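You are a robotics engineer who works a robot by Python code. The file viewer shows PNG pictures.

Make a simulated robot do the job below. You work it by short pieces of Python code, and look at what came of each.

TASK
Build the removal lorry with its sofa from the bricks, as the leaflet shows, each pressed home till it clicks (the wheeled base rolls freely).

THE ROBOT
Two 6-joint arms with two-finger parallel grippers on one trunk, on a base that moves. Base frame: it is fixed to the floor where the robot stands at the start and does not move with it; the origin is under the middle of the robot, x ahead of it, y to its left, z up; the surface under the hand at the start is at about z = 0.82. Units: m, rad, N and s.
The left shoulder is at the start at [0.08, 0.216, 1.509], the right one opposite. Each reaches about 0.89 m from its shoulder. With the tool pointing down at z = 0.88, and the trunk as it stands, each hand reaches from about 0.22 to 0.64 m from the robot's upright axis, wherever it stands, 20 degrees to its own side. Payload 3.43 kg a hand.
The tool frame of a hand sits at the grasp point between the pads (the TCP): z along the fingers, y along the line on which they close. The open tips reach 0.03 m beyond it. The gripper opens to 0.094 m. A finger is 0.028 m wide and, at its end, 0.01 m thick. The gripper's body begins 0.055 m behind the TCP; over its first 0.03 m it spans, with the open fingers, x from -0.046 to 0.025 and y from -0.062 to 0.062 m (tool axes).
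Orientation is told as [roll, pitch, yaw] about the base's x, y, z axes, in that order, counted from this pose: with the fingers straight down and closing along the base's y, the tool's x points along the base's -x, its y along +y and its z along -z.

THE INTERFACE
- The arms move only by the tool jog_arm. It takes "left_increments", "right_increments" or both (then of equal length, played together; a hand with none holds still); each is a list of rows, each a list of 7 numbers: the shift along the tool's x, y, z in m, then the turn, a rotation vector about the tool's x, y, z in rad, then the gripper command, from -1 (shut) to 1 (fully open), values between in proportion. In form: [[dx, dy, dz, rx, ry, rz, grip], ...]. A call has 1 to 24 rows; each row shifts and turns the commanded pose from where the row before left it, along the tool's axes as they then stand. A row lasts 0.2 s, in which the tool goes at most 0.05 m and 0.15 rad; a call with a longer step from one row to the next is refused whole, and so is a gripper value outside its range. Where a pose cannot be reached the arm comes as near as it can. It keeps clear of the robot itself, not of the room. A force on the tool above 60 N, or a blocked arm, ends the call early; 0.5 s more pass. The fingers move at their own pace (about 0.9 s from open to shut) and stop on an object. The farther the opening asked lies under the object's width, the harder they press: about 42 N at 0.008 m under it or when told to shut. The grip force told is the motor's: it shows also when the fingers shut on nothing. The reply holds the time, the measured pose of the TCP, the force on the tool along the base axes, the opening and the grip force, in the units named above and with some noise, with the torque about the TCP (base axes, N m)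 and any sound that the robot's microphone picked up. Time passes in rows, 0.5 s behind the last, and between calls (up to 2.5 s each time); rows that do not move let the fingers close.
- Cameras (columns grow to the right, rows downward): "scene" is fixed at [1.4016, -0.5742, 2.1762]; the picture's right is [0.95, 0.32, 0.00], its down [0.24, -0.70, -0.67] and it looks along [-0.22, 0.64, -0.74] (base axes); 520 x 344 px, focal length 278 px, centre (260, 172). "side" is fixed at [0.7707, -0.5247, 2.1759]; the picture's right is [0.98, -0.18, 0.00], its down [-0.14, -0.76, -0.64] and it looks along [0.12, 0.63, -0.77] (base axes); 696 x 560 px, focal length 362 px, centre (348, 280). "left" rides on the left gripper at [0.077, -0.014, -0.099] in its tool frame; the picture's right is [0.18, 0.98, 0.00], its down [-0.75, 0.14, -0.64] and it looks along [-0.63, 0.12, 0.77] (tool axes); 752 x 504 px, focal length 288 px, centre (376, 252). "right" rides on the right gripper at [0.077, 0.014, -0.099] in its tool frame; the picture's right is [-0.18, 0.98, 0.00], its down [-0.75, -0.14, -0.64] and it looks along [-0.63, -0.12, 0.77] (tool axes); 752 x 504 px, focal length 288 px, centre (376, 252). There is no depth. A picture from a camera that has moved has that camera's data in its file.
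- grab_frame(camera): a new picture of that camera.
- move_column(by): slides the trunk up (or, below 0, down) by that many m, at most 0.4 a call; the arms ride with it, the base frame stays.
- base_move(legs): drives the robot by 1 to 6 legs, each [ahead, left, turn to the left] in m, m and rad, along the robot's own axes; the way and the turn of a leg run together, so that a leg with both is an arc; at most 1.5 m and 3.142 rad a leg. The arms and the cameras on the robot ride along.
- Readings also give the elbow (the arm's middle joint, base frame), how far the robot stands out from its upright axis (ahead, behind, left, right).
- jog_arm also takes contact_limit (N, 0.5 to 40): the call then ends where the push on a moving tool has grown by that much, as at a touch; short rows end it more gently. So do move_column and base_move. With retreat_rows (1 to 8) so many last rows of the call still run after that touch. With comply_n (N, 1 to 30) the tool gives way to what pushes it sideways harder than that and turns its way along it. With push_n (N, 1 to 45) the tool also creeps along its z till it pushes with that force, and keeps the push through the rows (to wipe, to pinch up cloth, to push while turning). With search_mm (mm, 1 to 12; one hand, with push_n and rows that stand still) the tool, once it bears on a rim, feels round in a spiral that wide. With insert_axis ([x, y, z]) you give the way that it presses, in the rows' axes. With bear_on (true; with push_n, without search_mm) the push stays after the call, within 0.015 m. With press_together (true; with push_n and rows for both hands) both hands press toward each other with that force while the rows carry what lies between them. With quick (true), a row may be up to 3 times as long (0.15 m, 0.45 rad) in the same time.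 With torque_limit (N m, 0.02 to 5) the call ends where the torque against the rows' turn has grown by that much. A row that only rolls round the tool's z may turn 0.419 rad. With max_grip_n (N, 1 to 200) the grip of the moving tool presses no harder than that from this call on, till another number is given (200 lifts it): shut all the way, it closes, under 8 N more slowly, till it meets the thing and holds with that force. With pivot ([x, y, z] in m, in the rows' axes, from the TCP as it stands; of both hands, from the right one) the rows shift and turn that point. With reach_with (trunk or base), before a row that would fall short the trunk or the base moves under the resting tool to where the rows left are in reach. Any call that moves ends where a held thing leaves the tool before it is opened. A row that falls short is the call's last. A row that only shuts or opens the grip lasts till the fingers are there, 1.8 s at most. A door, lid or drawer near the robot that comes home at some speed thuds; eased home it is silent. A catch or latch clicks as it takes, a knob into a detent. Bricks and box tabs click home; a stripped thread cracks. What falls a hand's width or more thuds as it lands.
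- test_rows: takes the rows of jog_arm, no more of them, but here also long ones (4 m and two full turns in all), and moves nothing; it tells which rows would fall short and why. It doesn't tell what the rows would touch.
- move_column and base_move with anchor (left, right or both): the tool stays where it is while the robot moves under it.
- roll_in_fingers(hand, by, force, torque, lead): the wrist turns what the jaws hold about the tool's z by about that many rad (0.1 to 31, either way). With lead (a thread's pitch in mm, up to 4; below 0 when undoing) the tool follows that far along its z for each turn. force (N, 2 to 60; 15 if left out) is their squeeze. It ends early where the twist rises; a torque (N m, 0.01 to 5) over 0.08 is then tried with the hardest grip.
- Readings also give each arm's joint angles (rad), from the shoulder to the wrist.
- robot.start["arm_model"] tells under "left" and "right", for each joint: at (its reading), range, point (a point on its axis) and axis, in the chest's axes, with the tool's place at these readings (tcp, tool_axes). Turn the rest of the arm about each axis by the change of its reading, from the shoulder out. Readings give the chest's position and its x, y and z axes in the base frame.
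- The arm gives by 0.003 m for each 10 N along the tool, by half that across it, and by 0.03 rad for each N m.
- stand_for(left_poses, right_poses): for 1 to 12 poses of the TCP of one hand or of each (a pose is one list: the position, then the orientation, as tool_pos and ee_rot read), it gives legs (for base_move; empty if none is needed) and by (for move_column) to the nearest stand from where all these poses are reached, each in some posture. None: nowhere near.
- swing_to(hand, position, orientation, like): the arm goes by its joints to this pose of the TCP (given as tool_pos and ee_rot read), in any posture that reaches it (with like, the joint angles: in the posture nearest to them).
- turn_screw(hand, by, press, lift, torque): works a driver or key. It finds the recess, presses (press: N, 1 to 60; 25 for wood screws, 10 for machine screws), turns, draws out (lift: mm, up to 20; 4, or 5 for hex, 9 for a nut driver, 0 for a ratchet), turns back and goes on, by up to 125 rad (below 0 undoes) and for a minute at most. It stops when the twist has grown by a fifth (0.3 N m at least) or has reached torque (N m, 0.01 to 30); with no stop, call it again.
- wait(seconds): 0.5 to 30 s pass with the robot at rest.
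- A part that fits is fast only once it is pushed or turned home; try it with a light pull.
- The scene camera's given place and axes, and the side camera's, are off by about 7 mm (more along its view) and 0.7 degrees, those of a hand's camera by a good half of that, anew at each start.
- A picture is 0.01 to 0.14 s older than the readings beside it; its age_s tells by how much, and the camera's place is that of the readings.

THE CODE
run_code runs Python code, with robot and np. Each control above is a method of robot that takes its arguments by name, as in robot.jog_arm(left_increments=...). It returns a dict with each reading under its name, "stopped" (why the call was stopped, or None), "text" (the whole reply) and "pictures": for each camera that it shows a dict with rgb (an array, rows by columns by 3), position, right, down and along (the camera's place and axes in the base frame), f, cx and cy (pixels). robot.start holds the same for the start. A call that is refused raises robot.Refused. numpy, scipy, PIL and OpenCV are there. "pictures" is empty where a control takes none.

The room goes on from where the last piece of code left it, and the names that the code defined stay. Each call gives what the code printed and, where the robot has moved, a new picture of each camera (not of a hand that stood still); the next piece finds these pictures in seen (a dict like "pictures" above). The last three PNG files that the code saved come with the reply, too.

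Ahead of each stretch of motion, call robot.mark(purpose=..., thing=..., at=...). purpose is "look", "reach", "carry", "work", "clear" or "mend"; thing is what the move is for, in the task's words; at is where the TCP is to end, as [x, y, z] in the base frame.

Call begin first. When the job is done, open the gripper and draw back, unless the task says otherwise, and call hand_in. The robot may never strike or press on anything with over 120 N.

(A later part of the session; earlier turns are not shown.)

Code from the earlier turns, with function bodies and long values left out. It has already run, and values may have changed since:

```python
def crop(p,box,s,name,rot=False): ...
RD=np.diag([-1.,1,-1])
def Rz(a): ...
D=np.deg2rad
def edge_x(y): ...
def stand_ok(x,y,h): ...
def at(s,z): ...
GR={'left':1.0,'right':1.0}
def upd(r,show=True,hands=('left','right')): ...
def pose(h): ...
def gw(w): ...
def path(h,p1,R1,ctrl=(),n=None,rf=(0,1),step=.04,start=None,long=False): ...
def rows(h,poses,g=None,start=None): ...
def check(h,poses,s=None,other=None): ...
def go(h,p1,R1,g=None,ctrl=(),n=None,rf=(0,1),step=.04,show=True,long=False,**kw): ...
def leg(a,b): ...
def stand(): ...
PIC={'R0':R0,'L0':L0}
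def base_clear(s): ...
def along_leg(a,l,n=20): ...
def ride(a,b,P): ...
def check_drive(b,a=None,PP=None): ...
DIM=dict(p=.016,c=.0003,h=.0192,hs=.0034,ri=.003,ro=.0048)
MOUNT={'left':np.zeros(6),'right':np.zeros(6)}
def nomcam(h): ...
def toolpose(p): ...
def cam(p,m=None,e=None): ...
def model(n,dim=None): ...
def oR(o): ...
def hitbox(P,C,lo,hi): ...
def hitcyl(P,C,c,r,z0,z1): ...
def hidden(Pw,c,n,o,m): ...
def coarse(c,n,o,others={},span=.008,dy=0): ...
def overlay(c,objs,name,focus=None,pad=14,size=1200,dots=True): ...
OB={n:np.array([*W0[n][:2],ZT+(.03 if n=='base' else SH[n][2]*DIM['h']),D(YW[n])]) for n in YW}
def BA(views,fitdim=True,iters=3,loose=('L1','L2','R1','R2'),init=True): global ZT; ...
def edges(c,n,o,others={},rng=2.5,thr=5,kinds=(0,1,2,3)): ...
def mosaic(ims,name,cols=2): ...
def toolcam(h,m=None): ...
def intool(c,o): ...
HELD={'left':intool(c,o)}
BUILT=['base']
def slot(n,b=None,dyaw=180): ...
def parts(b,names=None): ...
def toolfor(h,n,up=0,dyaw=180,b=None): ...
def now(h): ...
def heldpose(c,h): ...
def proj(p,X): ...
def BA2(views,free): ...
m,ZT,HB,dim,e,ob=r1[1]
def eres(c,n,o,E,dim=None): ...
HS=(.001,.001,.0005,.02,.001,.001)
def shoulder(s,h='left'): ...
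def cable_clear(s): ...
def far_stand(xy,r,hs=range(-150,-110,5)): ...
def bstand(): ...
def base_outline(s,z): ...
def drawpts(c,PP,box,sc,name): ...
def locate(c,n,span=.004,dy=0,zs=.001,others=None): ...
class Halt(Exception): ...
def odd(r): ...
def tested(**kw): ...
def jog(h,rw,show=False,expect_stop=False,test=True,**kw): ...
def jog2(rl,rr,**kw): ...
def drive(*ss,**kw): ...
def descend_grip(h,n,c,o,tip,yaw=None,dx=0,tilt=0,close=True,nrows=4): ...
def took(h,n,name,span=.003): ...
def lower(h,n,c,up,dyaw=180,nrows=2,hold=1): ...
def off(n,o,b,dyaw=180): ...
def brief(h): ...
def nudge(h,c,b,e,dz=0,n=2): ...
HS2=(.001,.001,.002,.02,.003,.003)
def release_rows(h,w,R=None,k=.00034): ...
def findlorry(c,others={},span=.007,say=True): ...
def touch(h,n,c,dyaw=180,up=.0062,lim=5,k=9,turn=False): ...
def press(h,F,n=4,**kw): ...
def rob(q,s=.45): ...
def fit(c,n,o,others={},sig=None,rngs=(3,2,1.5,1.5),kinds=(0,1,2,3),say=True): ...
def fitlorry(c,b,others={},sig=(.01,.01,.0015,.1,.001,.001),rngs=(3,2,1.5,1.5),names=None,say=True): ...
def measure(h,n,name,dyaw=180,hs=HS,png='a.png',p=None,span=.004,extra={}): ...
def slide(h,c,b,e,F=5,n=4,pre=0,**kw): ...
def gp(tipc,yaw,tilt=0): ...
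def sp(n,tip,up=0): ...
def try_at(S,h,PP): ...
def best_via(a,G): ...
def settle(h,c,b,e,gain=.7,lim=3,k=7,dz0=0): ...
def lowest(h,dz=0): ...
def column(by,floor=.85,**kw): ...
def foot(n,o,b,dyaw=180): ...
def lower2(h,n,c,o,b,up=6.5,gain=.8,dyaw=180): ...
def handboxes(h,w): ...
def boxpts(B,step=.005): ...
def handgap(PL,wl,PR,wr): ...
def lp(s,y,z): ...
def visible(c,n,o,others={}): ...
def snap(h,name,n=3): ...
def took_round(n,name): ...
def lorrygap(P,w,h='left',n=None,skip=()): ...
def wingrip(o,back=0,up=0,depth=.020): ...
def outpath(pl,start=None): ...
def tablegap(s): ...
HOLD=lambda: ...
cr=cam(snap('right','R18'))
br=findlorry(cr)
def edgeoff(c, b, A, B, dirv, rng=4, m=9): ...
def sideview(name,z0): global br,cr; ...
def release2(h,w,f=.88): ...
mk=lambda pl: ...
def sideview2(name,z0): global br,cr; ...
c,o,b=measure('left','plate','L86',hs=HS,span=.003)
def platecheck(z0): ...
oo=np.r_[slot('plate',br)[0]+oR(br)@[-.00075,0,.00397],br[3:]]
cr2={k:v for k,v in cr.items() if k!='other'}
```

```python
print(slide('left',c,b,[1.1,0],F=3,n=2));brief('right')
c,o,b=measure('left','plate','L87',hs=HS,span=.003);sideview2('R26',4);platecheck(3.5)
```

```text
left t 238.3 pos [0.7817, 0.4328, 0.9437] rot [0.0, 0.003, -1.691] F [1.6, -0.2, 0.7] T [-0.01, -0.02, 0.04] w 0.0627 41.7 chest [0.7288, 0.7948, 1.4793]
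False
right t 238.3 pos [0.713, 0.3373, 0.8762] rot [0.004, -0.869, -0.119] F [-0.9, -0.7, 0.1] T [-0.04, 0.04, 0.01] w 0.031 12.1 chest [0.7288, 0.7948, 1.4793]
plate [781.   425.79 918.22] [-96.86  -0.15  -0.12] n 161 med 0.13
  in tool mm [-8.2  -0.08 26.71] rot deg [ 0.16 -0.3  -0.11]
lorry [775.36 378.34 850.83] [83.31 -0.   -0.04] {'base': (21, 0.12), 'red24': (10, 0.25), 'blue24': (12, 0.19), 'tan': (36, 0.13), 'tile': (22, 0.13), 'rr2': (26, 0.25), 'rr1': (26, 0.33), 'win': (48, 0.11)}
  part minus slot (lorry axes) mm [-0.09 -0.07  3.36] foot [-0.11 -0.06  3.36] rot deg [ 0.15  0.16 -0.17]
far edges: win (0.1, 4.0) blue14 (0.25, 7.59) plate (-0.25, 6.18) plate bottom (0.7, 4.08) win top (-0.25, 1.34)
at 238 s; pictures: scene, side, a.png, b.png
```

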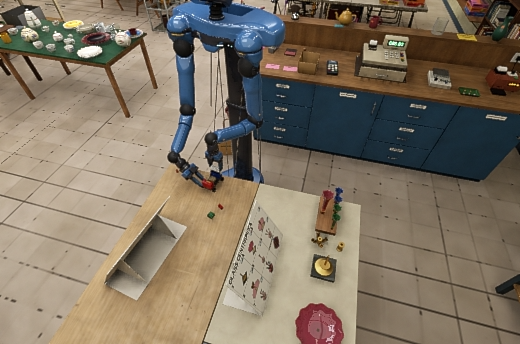

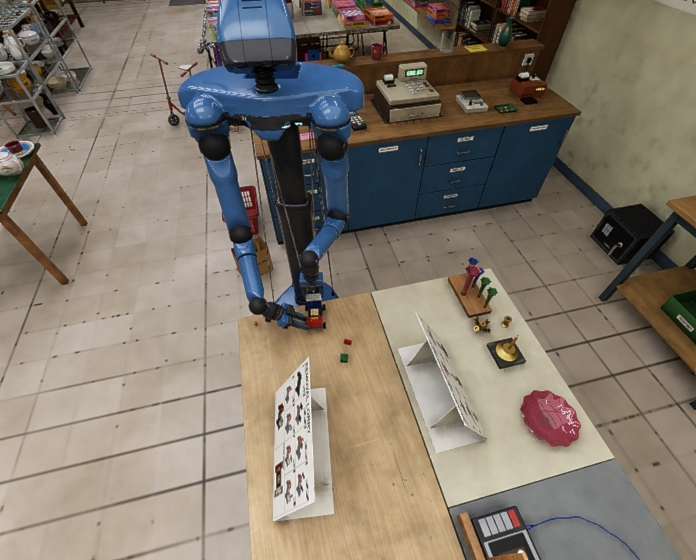

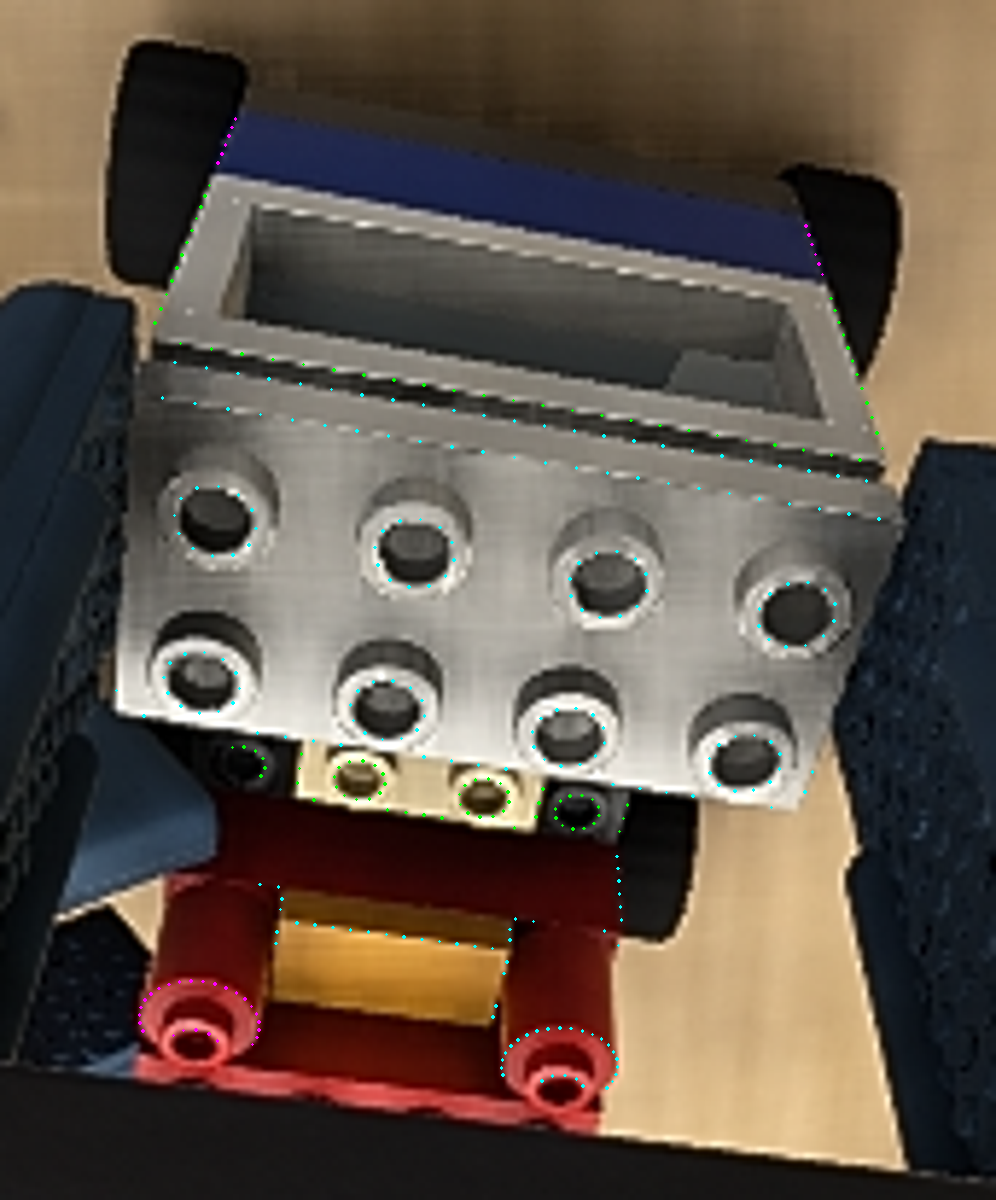

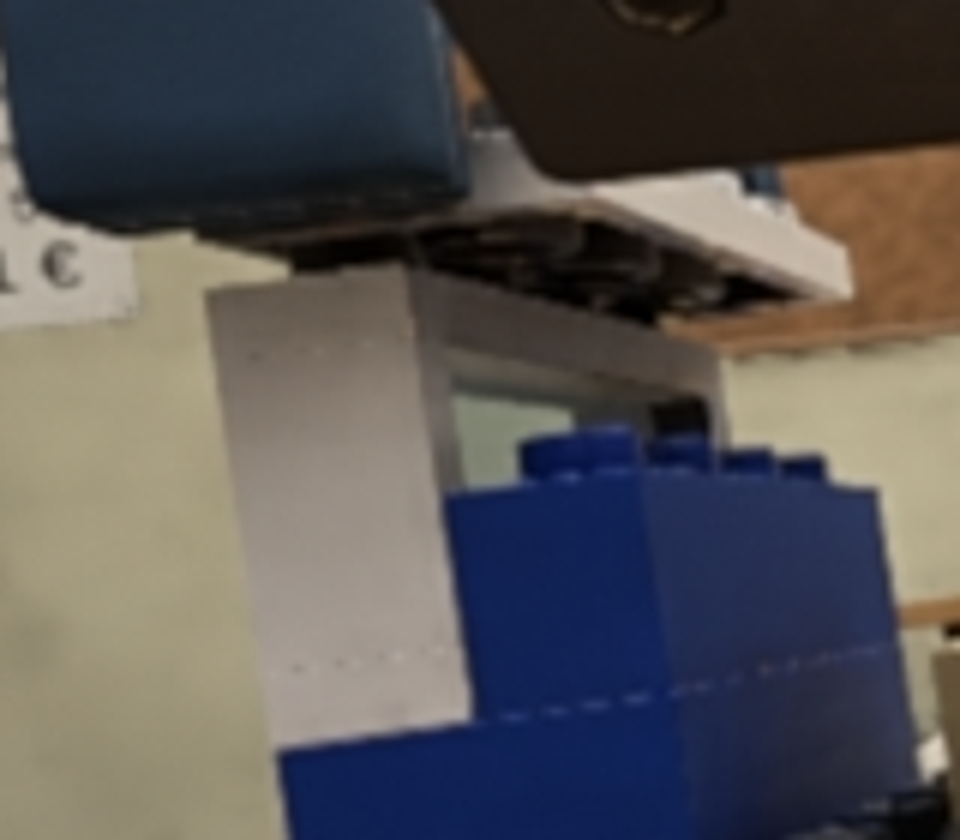

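```python
robot.mark(purpose='work',thing='white roof plate',at=[float(v) for v in pose('left')[0]-[0,0,.004]])
print(slide('left',c,b,[0,-.3],F=18,n=4));brief('right')
c,o,b=measure('left','plate','L88',hs=HS2,span=.003);sideview2('R27',0);platecheck(0)
```

```text
left t 239.6 pos [0.7822, 0.432, 0.9401] rot [0.002, 0.0, -1.694] F [2.0, 1.3, 17.1] T [0.1, -0.17, 0.0] w 0.0627 41.7 chest [0.7289, 0.7951, 1.4787]
   !!  {'heard': 'click'}
True
right t 239.6 pos [0.7128, 0.3375, 0.8765] rot [-0.002, -0.868, -0.117] F [-1.2, -1.8, 0.0] T [-0.05, 0.03, -0.06] w 0.031 12.5 chest [0.7289, 0.7951, 1.4787]
   !!  {'heard': 'click'}
plate [781.49 424.9  914.65] [-96.95  -0.06  -0.3 ] n 137 med 0.16
  in tool mm [-8.16 -0.08 26.64] rot deg [ 0.19 -0.26 -0.1 ]
lorry [775.7  377.27 851.09] [83.19  0.    0.01] {'base': (22, 0.18), 'red24': (12, 0.24), 'blue24': (12, 0.14), 'tan': (38, 0.11), 'tile': (22, 0.14), 'rr2': (15, 0.23), 'rr1': (15, 0.13), 'win': (22, 0.12)}
  part minus slot (lorry axes) mm [ 0.06 -0.1  -0.43] foot [ 0.03 -0.09 -0.43] rot deg [ 0.06  0.3  -0.14]
far edges: win (0.15, 4.67) blue14 (0.2, 7.34) plate (-0.25, 7.03) plate bottom (0.4, 4.8) win top (-0.25, 1.94)
at 240 s; pictures: scene, left, side, a.png, b.png
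```

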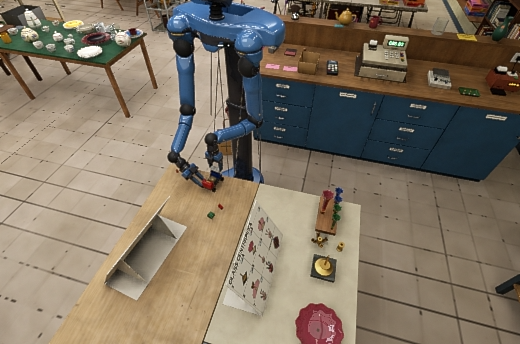

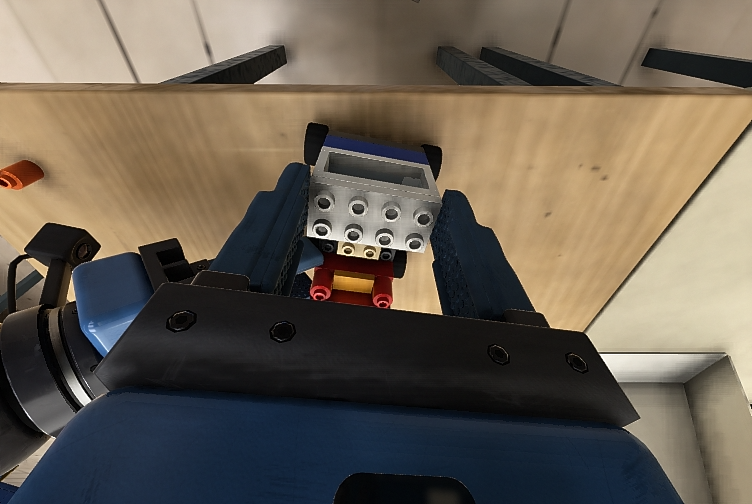

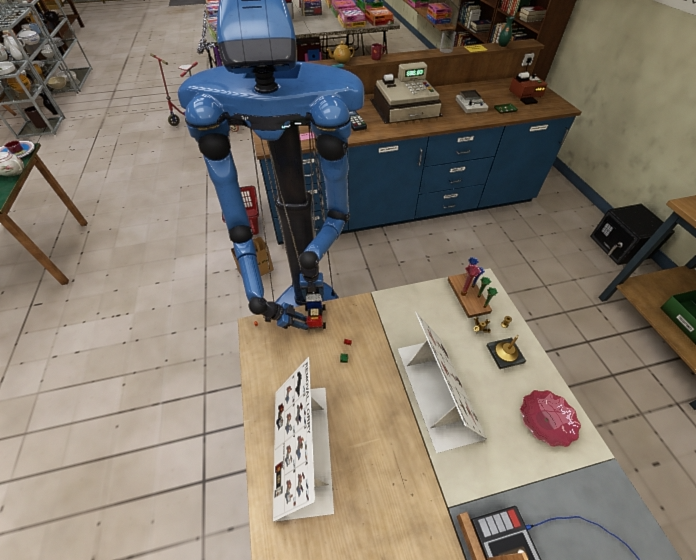

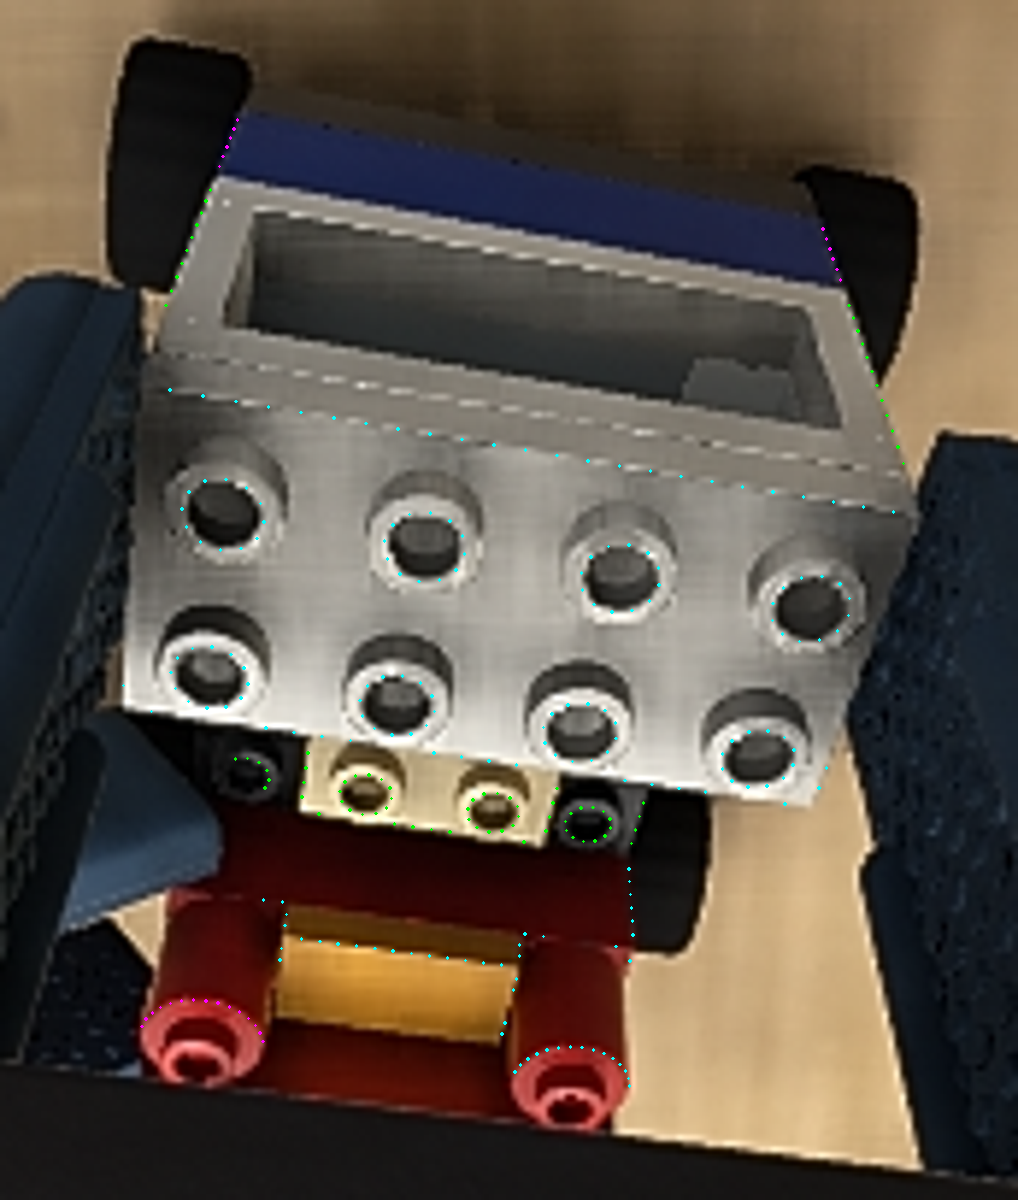

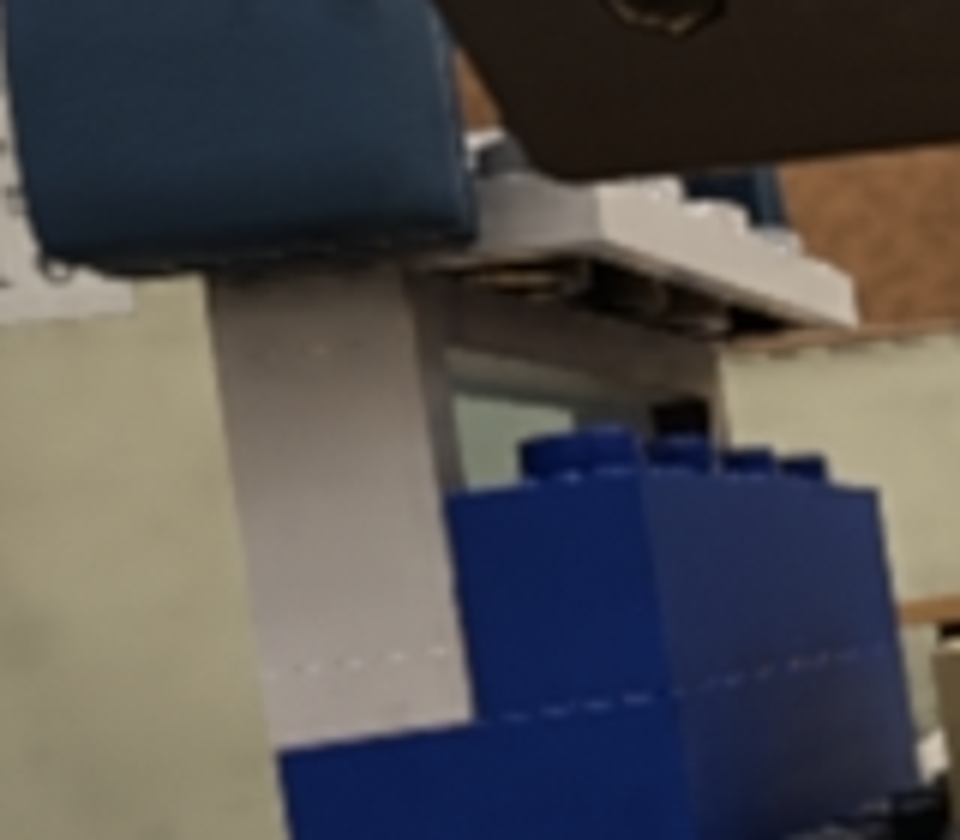

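```python
BUILT.append('plate')
BL=np.array([.7754,.3776,.8507,D(83.2)]);OB['base']=BL.copy();LA=83.2
ds=[]
for k in['R%d'%i for i in range(17,28)]:
    c_=cam(PIC[k]);OB['base']=br[:4].copy();bk=BUILT[:];BUILT[:]=[n for n in bk if n not in('win','plate')]
    b_=findlorry(c_,span=.003,say=False);BUILT[:]=bk;ds.append(c_['T'][1].T@(BL[:3]-b_[:3]))
OB['base']=BL.copy();print((np.array(ds)*1e3).round(1).T);dm=np.median(ds,0);print(dm)
pl,Rl=pose('left');pr,Rr=pose('right')
HOLDL=lambda: gp(lp(-.048,-.033,.003),LA+90,50)
Ph=HOLDL();Pp=(Ph[0]-.03*Ph[1][:,2],Ph[1])
Ho=gp([*OB['orange'][:2],.857],LA-180)
mkl=lambda pl: path('left',*Pp,ctrl=[pl+[0,0,.05],pl+[.07,0,.04],Pp[0]-.07*Pp[1][:,2]],rf=(.12,.95),n=18)
mkr=lambda pr: path('right',*Ho,ctrl=[pr-.10*Rr[:,2],Ho[0]+[.02,0,.07]],rf=(.12,.95),n=18)
psl,psr=mkl(pl),mkr(pr);check('left',psl,other=psr);check('right',psr,other=psl)
wl=np.r_[[.08]*8,np.linspace(.08,.046,6),[.046]*4];wr=np.r_[[.046]*9,[.036]*9]
print([lorrygap(P,w) for P,w in zip(psl,wl)]);print([lorrygap(P,w,'right') for P,w in zip(psr[:6],wr)])
print('orange',[round(float(np.linalg.norm(boxpts(handboxes('right',w))@P[1].T+P[0]-OB['orange'][:3],axis=1).min()),3) for P,w in zip(psr,wr)])
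print('lowest left',min((boxpts(handboxes('left',w))@P[1].T+P[0])[:,2].min() for P,w in zip(psl+[Ph],list(wl)+[.046])),np.linalg.norm(boxpts(handboxes('left',.046))@Ph[1].T+Ph[0]-OB['red12'][:3],axis=1).min())
print(tested(left_increments=rows('left',psl,[gw(w) for w in wl]),right_increments=rows('right',psr,[gw(w) for w in wr])))
print(max(np.linalg.norm(r_[3:6]) for r_ in rows('left',psl)+rows('right',psr)))
```

```text
[[ 1.9  1.9  1.9  1.8  0.8  1.6  1.6  1.6  1.6  1.6 -0.2]
 [ 0.5  0.3  0.3  0.6  0.1  0.5  0.4  0.3  0.3  0.1  0. ]
 [-2.1 -3.5 -3.4 -3.5 -2.6 -2.7 -2.8 -2.8 -2.8 -2.8 -2.4]]
[ 0.00162053  0.00033053 -0.00278155]
left 18 rows; dmax 0.591 leaflets 0.154 other arm 0.046 jmin [-0.32 -0.3   1.27 -1.84 -1.94] jmax [ 0.46  0.1   2.14 -1.63  0.41]
right 18 rows; dmax 0.619 leaflets 0.223 other arm 0.046 jmin [-0.34 -0.03  1.1  -1.64 -1.62] jmax [-0.24  0.21  1.75 -1.21  0.16]
[0.0076, 0.0062, 0.0141, 0.0204, 0.0225, 0.0221, 0.0202, 0.017, 0.0146, 0.0154, 0.019, 0.0276, 0.0373, 0.0388, 0.0328, 0.0265, 0.0204, 0.0169]
[0.0064, 0.0086, 0.0194, 0.029, 0.0401, 0.0513]
orange [0.059, 0.058, 0.059, 0.063, 0.071, 0.086, 0.103, 0.116, 0.104, 0.092, 0.079, 0.067, 0.057, 0.05, 0.045, 0.036, 0.029, 0.026]
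lowest left 0.8429753777963344 0.0613112501681658
every row is in reach
0.12850327144425397
at 240 s; pictures: scene, side
```

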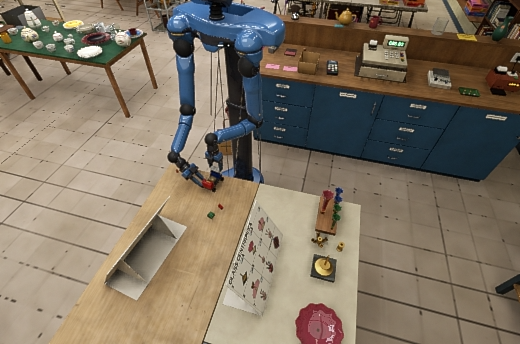

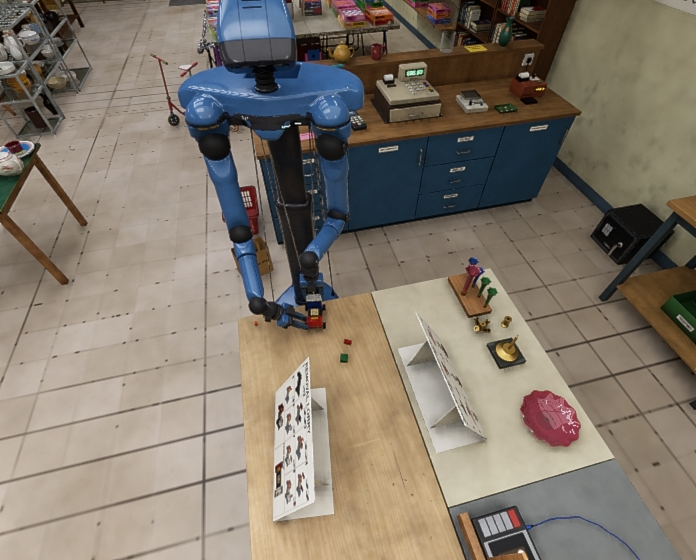

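```python
MOUNT['right']=MOUNT['right']+np.r_[dm,0,0,0]
mkl=lambda pl: path('left',*Pp,ctrl=[pl+[0,0,.035],pl+[0,0,.055],pl+[.11,0,.04],Pp[0]-.06*Pp[1][:,2]],rf=(.12,.95),n=17)
mkr=lambda pr: path('right',*Ho,ctrl=[pr-.10*Rr[:,2],Ho[0]+[.02,0,.07]],rf=(.12,.95),n=17)
wl,wr=wl[:17],wr[:17];psl=mkl(pl);g1=[lorrygap(P,w) for P,w in zip(psl,wl)];print(g1);assert min(g1)>.007
tested(left_increments=rows('left',psl,[gw(w) for w in wl]),right_increments=rows('right',mkr(pr),[gw(w) for w in wr]))
robot.mark(purpose='clear',thing='white roof plate and lorry',at=[float(v) for v in pl])
rel=release2('left',.08)
jog2(rel+[[0]*6+[gw(.08)]],[[0]*6+[GR['right']]]*3+[[0]*6+[gw(.046)]])
robot.mark(purpose='reach',thing='orange round brick (beacon)',at=[float(v) for v in Ho[0]-[0,0,.029]])
jog2(rows('left',mkl(pose('left')[0]),[gw(w) for w in wl]),rows('right',mkr(pose('right')[0]),[gw(w) for w in wr]))
c=cam(snap('left','L89'));b=findlorry(c);overlay(c,parts(b),'a.png',pad=35)
cr=cam(snap('right','R28'));OB['orange'][3]=D(LA-180);o=locate(cr,'orange',span=.005,zs=.0003);overlay(cr,{'orange':o},'b.png',pad=30)
```

```text
[0.0078, 0.0092, 0.0194, 0.0266, 0.0285, 0.027, 0.0237, 0.0202, 0.0187, 0.0205, 0.0234, 0.031, 0.0406, 0.0358, 0.028, 0.0208, 0.0169]
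left t 241.8 pos [0.7823, 0.4321, 0.9373] rot [0.002, 0.001, -1.694] F [1.1, 0.2, 0.1] T [0.0, 0.0, -0.03] w 0.0796 0.0 chest [0.728, 0.7941, 1.4782]
   !!  {'left_mean force': [-0.13, 0.27, -0.15], 'right_mean force': [0.12, -0.26, -0.08]}
right t 241.8 pos [0.7129, 0.3368, 0.8759] rot [0.006, -0.871, -0.122] F [0.2, -0.6, -0.1] T [0.02, 0.0, 0.03] w 0.0462 0.1 chest [0.728, 0.7941, 1.4782]
   !!  {'left_mean force': [-0.13, 0.27, -0.15], 'right_mean force': [0.12, -0.26, -0.08]}
left t 245.7 pos [0.8499, 0.3217, 0.8934] rot [-0.008, -0.877, 3.029] F [-0.1, 0.9, -0.4] T [0.0, 0.02, 0.01] w 0.0457 0.1 chest [0.7284, 0.7957, 1.4785]
right t 245.7 pos [0.514, 0.3926, 0.8888] rot [0.001, -0.002, -1.691] F [-0.2, -0.5, -0.4] T [0.02, 0.0, -0.02] w 0.0357 0.0 chest [0.7284, 0.7957, 1.4785]
lorry [774.07 378.01 851.14] [82.93 -0.01 -0.08] {'base': (107, 0.19), 'red24': (16, 0.13), 'blue24': (10, 0.12), 'tan': (3, 0.13), 'blue14': (35, 0.47), 'red14': (74, 0.3), 'rr2': (35, 0.45), 'rr1': (21, 0.34), 'win': (18, 0.19), 'plate': (17, 0.49)}
orange [514.2  392.95 838.07] [-96.8  -0.   -0. ] n 57 med 0.23
at 246 s; pictures: scene, right, left, side, a.png, b.png
```

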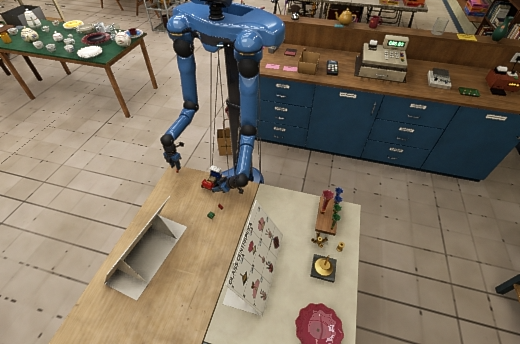

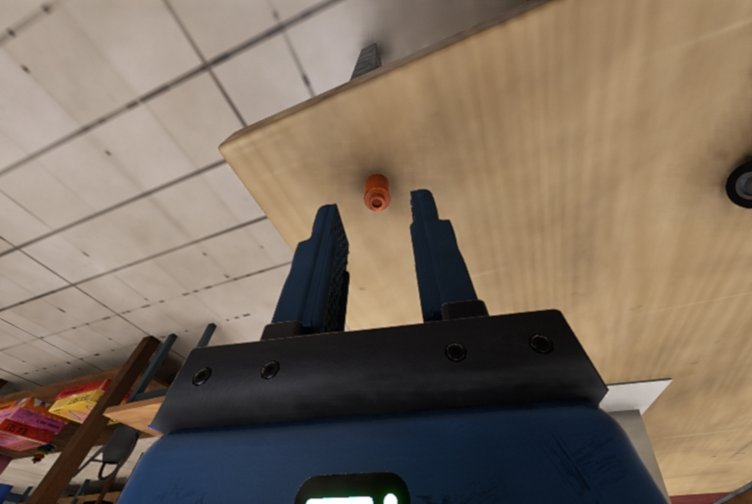

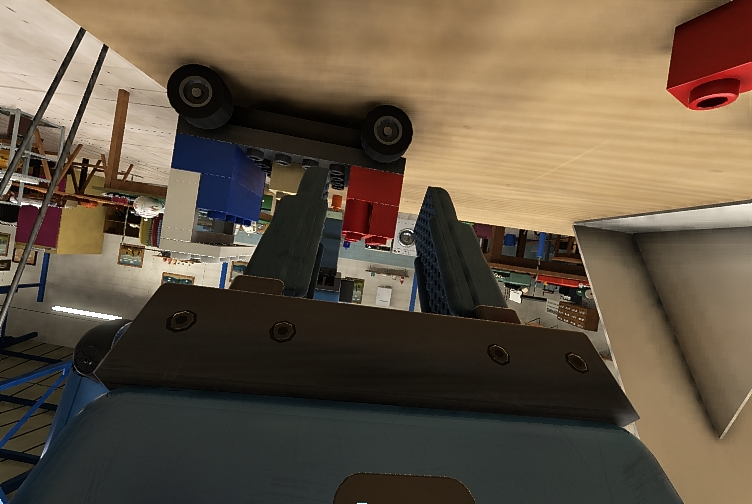

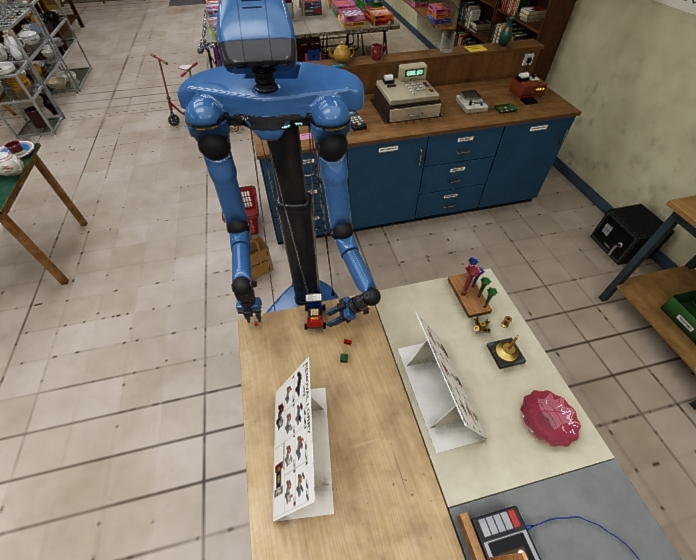

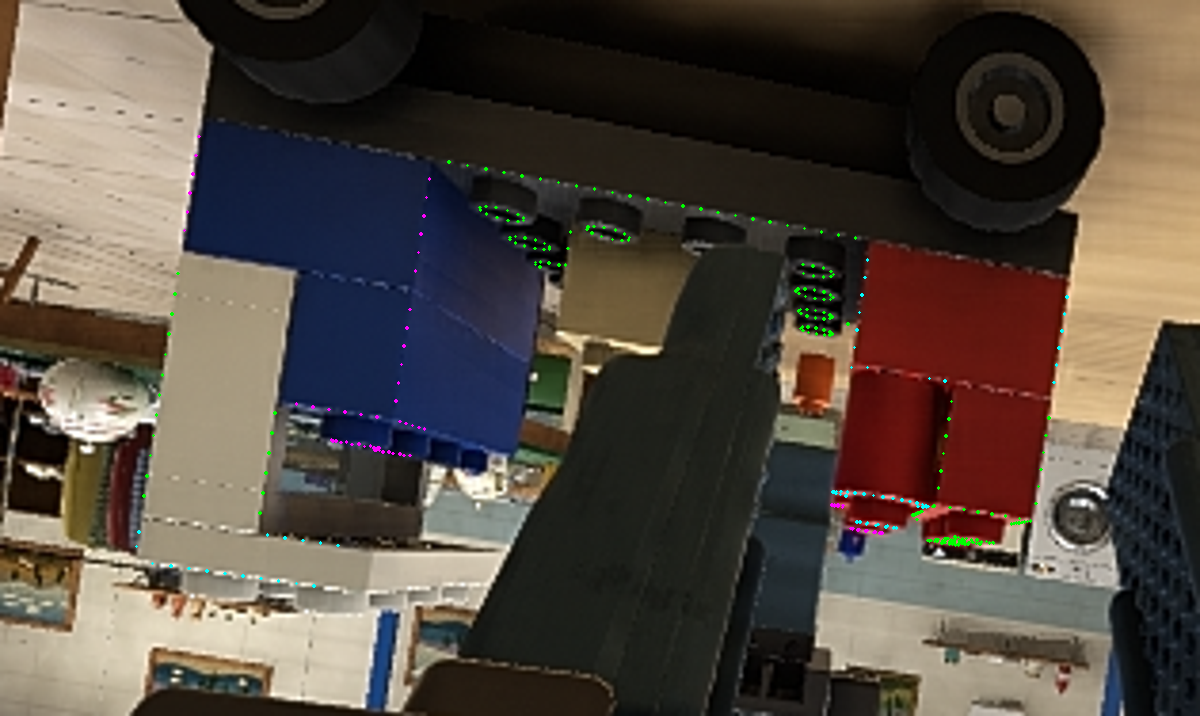

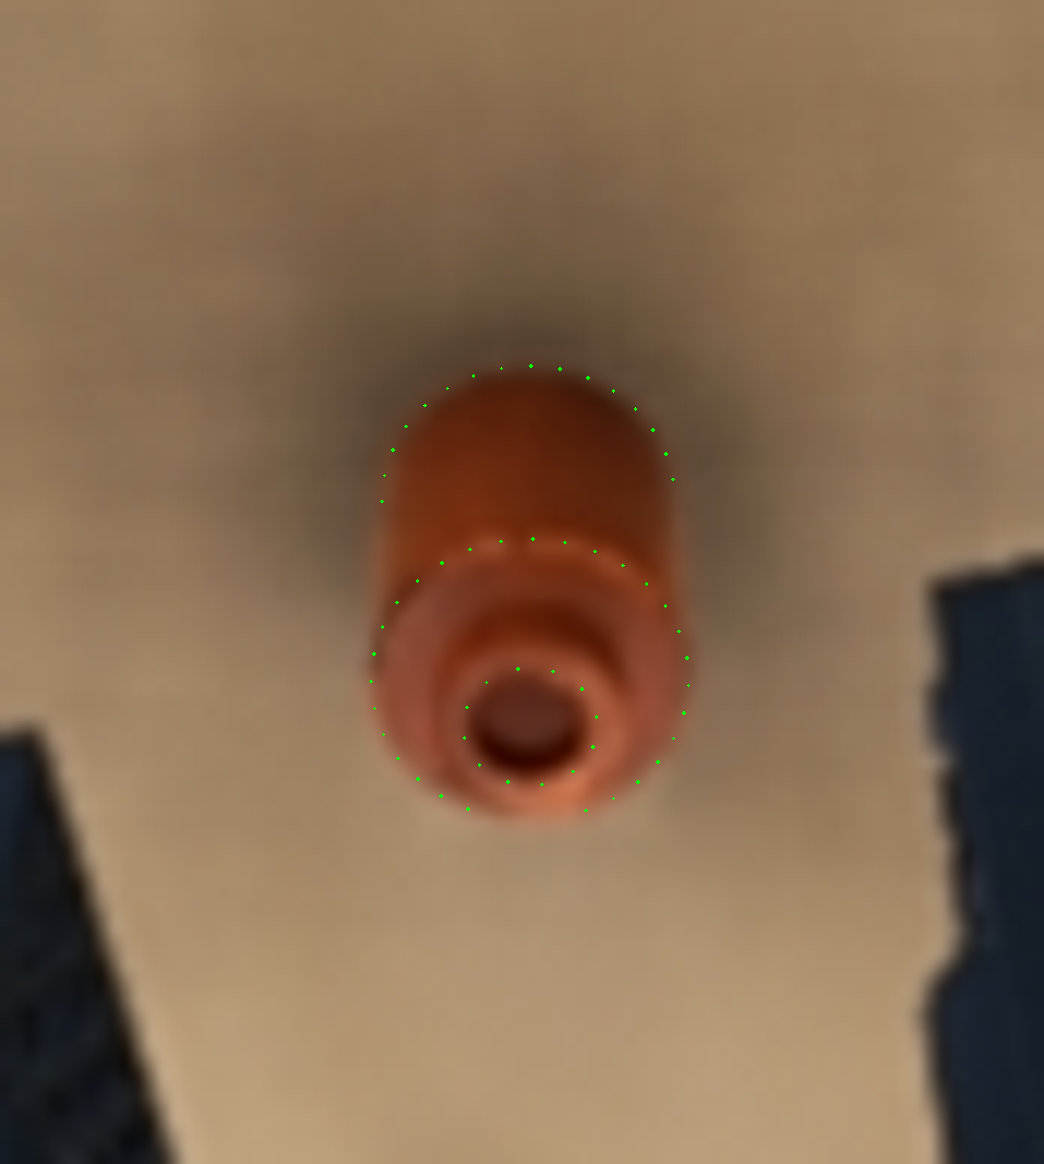

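```python
OB['base']=np.array([.7748,.3779,.8508,D(83.1)]);LA=83.1;Ph=HOLDL();OB['orange']=o[:4].copy()
psl=path('left',*Ph,start=c['T'],n=4)
Pg=gp(np.array([o[0],o[1],ZT+.0085])+Rz(D(LA-180))@[.003,0,0],LA-180)
psr=path('right',*Pg,start=cr['T'],n=4);print(cr['T'][0],c['T'][0])
rl=rows('left',psl,start=c['T'])+[[0]*6+[GR['left']],[0]*6+[gw(.0285)]]
rr=rows('right',psr,start=cr['T'])+[[0]*6+[GR['right']],[0]*6+[-1]]
jog2(rl,rr)
c=cam(snap('left','L90'));bl=findlorry(c)
cr=cam(snap('right','R29'));o0=OB['orange'].copy();o0[2]=ZT+DIM['h']-.0002
o=fit(cr,'orange',coarse(cr,'orange',o0,span=.002),OB,sig=[.01,.01,1e-5,.2,.001,.001]);HELD['right']=intool(cr,o);overlay(cr,{'orange':o},'b.png',pad=30);print(cr['T'][0])
o2=fit(cr,'orange',o,OB,sig=[.01,.01,.005,.2,.001,.001]);intool(cr,o2)
```

```text
[0.51423345 0.39256451 0.88830883] [0.85088032 0.32160139 0.89458509]
left t 247.8 pos [0.824, 0.3228, 0.8736] rot [0.003, -0.875, 3.024] F [-0.6, 0.1, 1.7] T [-0.01, -0.04, 0.0] w 0.0313 12.1 chest [0.7286, 0.7953, 1.4785]
   !!  {'left_mean force': [-0.19, 0.01, -0.09], 'right_mean force': [0.18, -0.12, 0.17]}
right t 247.8 pos [0.5145, 0.3882, 0.8591] rot [-0.004, 0.005, -1.688] F [1.2, 0.5, -0.2] T [-0.01, 0.04, 0.04] w 0.0145 42.3 chest [0.7286, 0.7953, 1.4785]
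   !!  {'left_mean force': [-0.19, 0.01, -0.09], 'right_mean force': [0.18, -0.12, 0.17]}
lorry [775.94 376.45 849.67] [82.99 -0.01  0.02] {'base': (45, 0.27), 'red24': (3, 0.18), 'blue24': (14, 0.24), 'tan': (14, 0.18), 'blue14': (42, 0.33), 'red14': (19, 0.17), 'rr2': (12, 0.37), 'win': (14, 0.4)}
orange [515.91 392.8  837.9 ] [-96.8  -0.    0. ] n 28 med 0.22
  in tool mm [ 3.25 -0.09 20.99] rot deg [-0.18 -0.36  0.12]
[0.51566726 0.38942913 0.85887071]
orange [515.78 392.38 837.18] [-96.8   -0.01   0.01] n 28 med 0.16
  in tool mm [ 2.81 -0.17 21.71] rot deg [-0.17 -0.35  0.12]
at 248 s; pictures: scene, right, left, side, b.png
```

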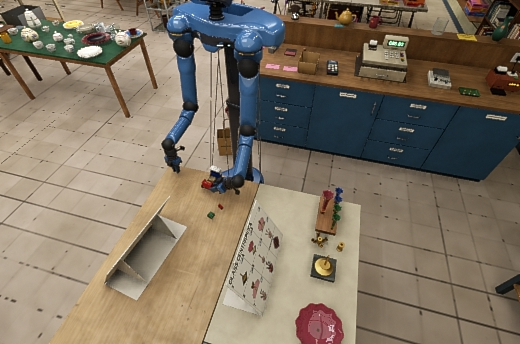

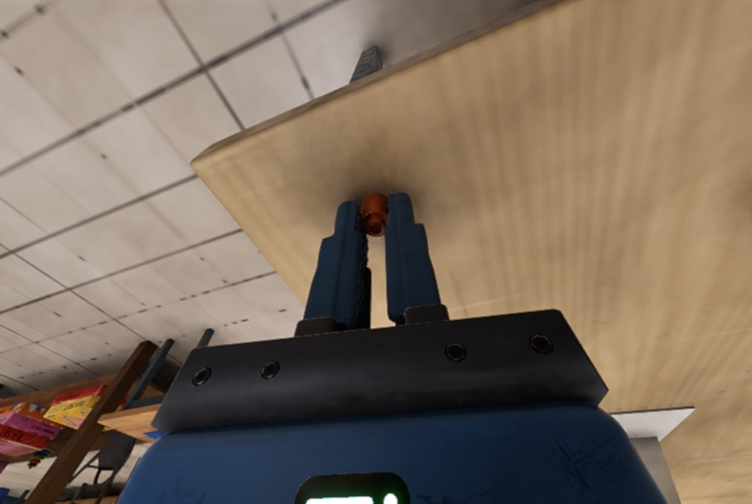

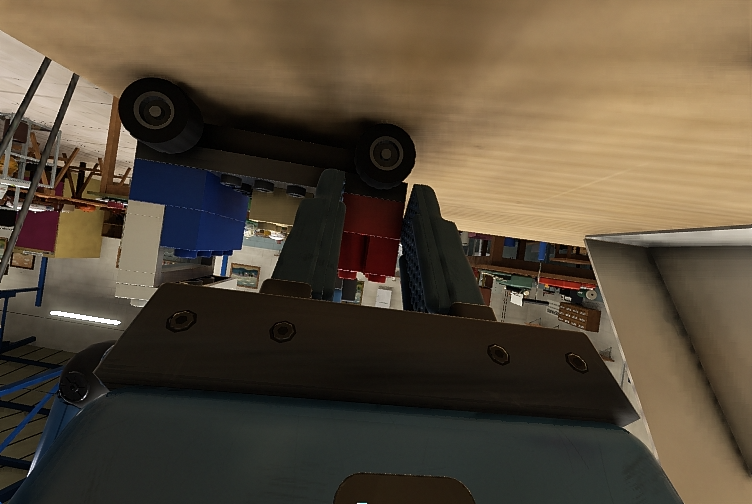

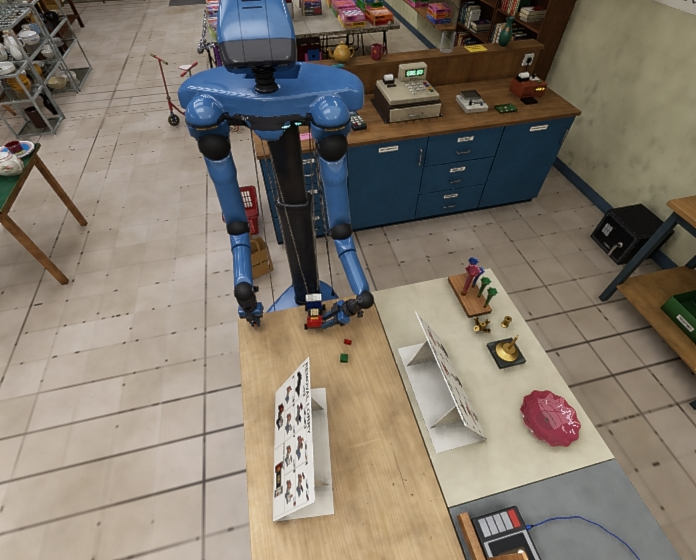

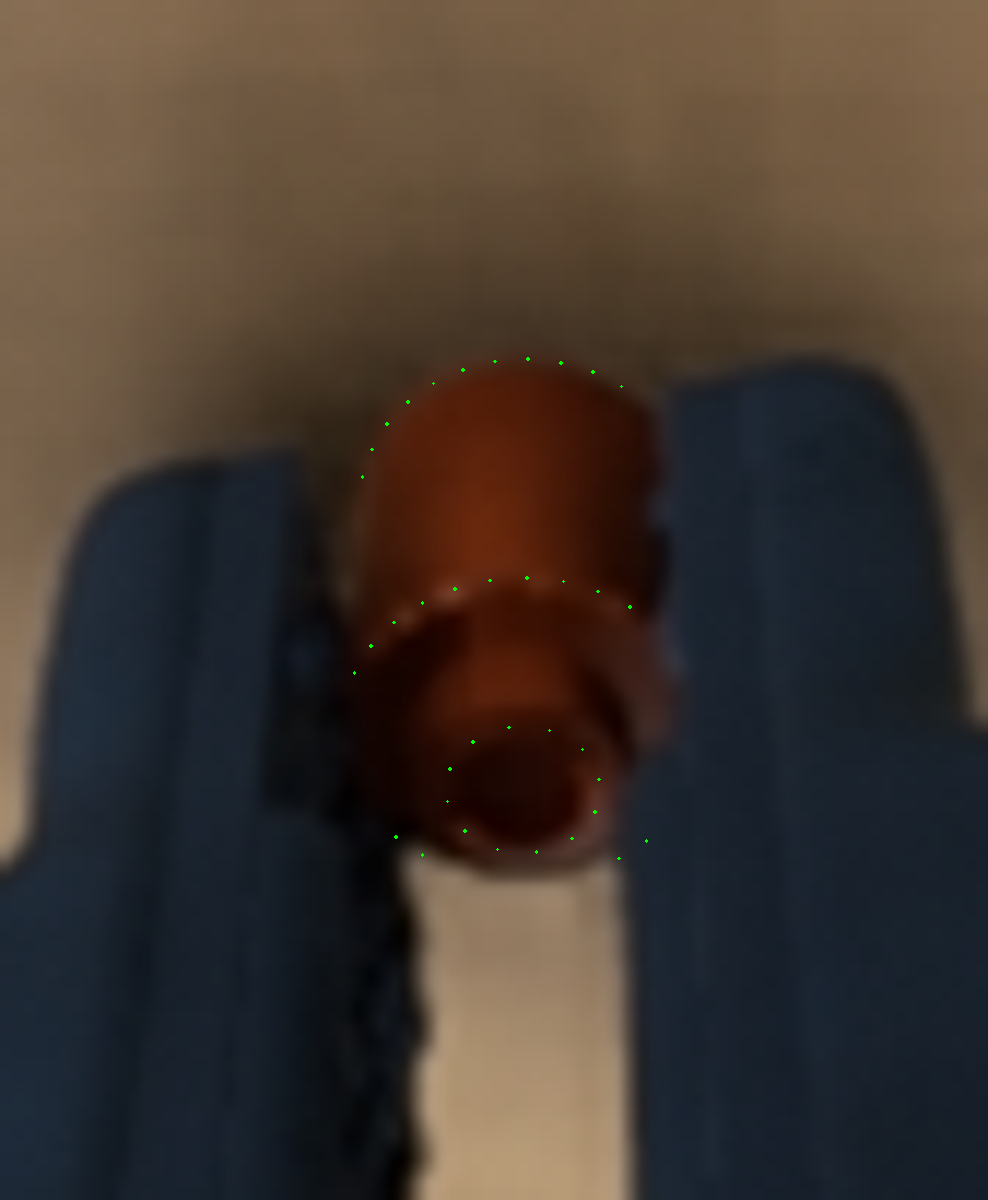

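```python
HELD['right']=(np.array([.0031,-.00012,.0212]),RD);OR0=OB.pop('orange');OB['base']=np.array([.7753,.3774,.8506,D(83.05)])
p0,_=pose('right');p1,R1=toolfor('right','orange',.014)
psr=path('right',p1,R1,ctrl=[p0+[0,0,.09],p1+[-.08,-.01,.035]],n=11);check('right',psr);PLn=pose('left')
g1=[lorrygap(P,.016,'right',n='orange') for P in psr];g2=[round(float(handgap(PLn,.031,P,.016)),3) for P in psr];print(g1,g2,handgap(PLn,.031,toolfor('right','orange'),.03))
assert min(g1)>.007 and min(g2)>.024
robot.mark(purpose='carry',thing='orange round brick (beacon)',at=[float(v) for v in toolfor('right','orange')[0]])
jog('right',rows('right',psr)+[[0]*6+[-1]]);brief('left')
c,o,b=measure('right','orange','R30',hs=(.001,.001,1e-5,1e-6,1e-6,1e-6),span=.004)
cl=cam(snap('left','L91'));crop(cl,(70,240,210,370),7,'b.png',rot=True)
```

```text
right 11 rows; dmax 0.548 leaflets 0.288 other arm 0.035 jmin [-0.92  0.04  1.5  -1.87  0.16] jmax [-0.25  0.24  1.77 -1.56  0.84]
[0.193, 0.1844, 0.1648, 0.1371, 0.1089, 0.0827, 0.0545, 0.0319, 0.0196, 0.0146, 0.0099] [0.226, 0.224, 0.215, 0.201, 0.179, 0.155, 0.133, 0.112, 0.089, 0.07, 0.059] 0.04674182850887277
right t 250.6 pos [0.7911, 0.4291, 0.969] rot [0.002, -0.005, -1.699] F [0.3, -0.7, 0.2] T [0.0, 0.02, 0.01] w 0.0145 42.0 chest [0.7286, 0.7955, 1.4785]
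left t 250.6 pos [0.8241, 0.3231, 0.8736] rot [0.003, -0.875, 3.024] F [0.7, 0.0, 0.8] T [0.0, 0.03, -0.03] w 0.0313 12.2 chest [0.7286, 0.7955, 1.4785]
orange [791.46 432.61 947.81] [-97.23   0.05  -0.25] n 28 med 0.26
  in tool mm [ 3.01 -0.24 21.2 ] rot deg [ 0. -0.  0.]
lorry [776.51 378.42 851.9 ] [83.22 -0.01 -0.01] {'blue24': (12, 0.13), 'tan': (8, 0.27), 'tile': (9, 0.25), 'red14': (22, 0.25), 'win': (24, 0.12), 'plate': (60, 0.16)}
  part minus slot (lorry axes) mm [-0.3  -0.47 12.69] foot [-0.39 -0.48 12.69] rot deg [-0.04  0.26 -0.44]
at 251 s; pictures: scene, right, side, a.png, b.png
```

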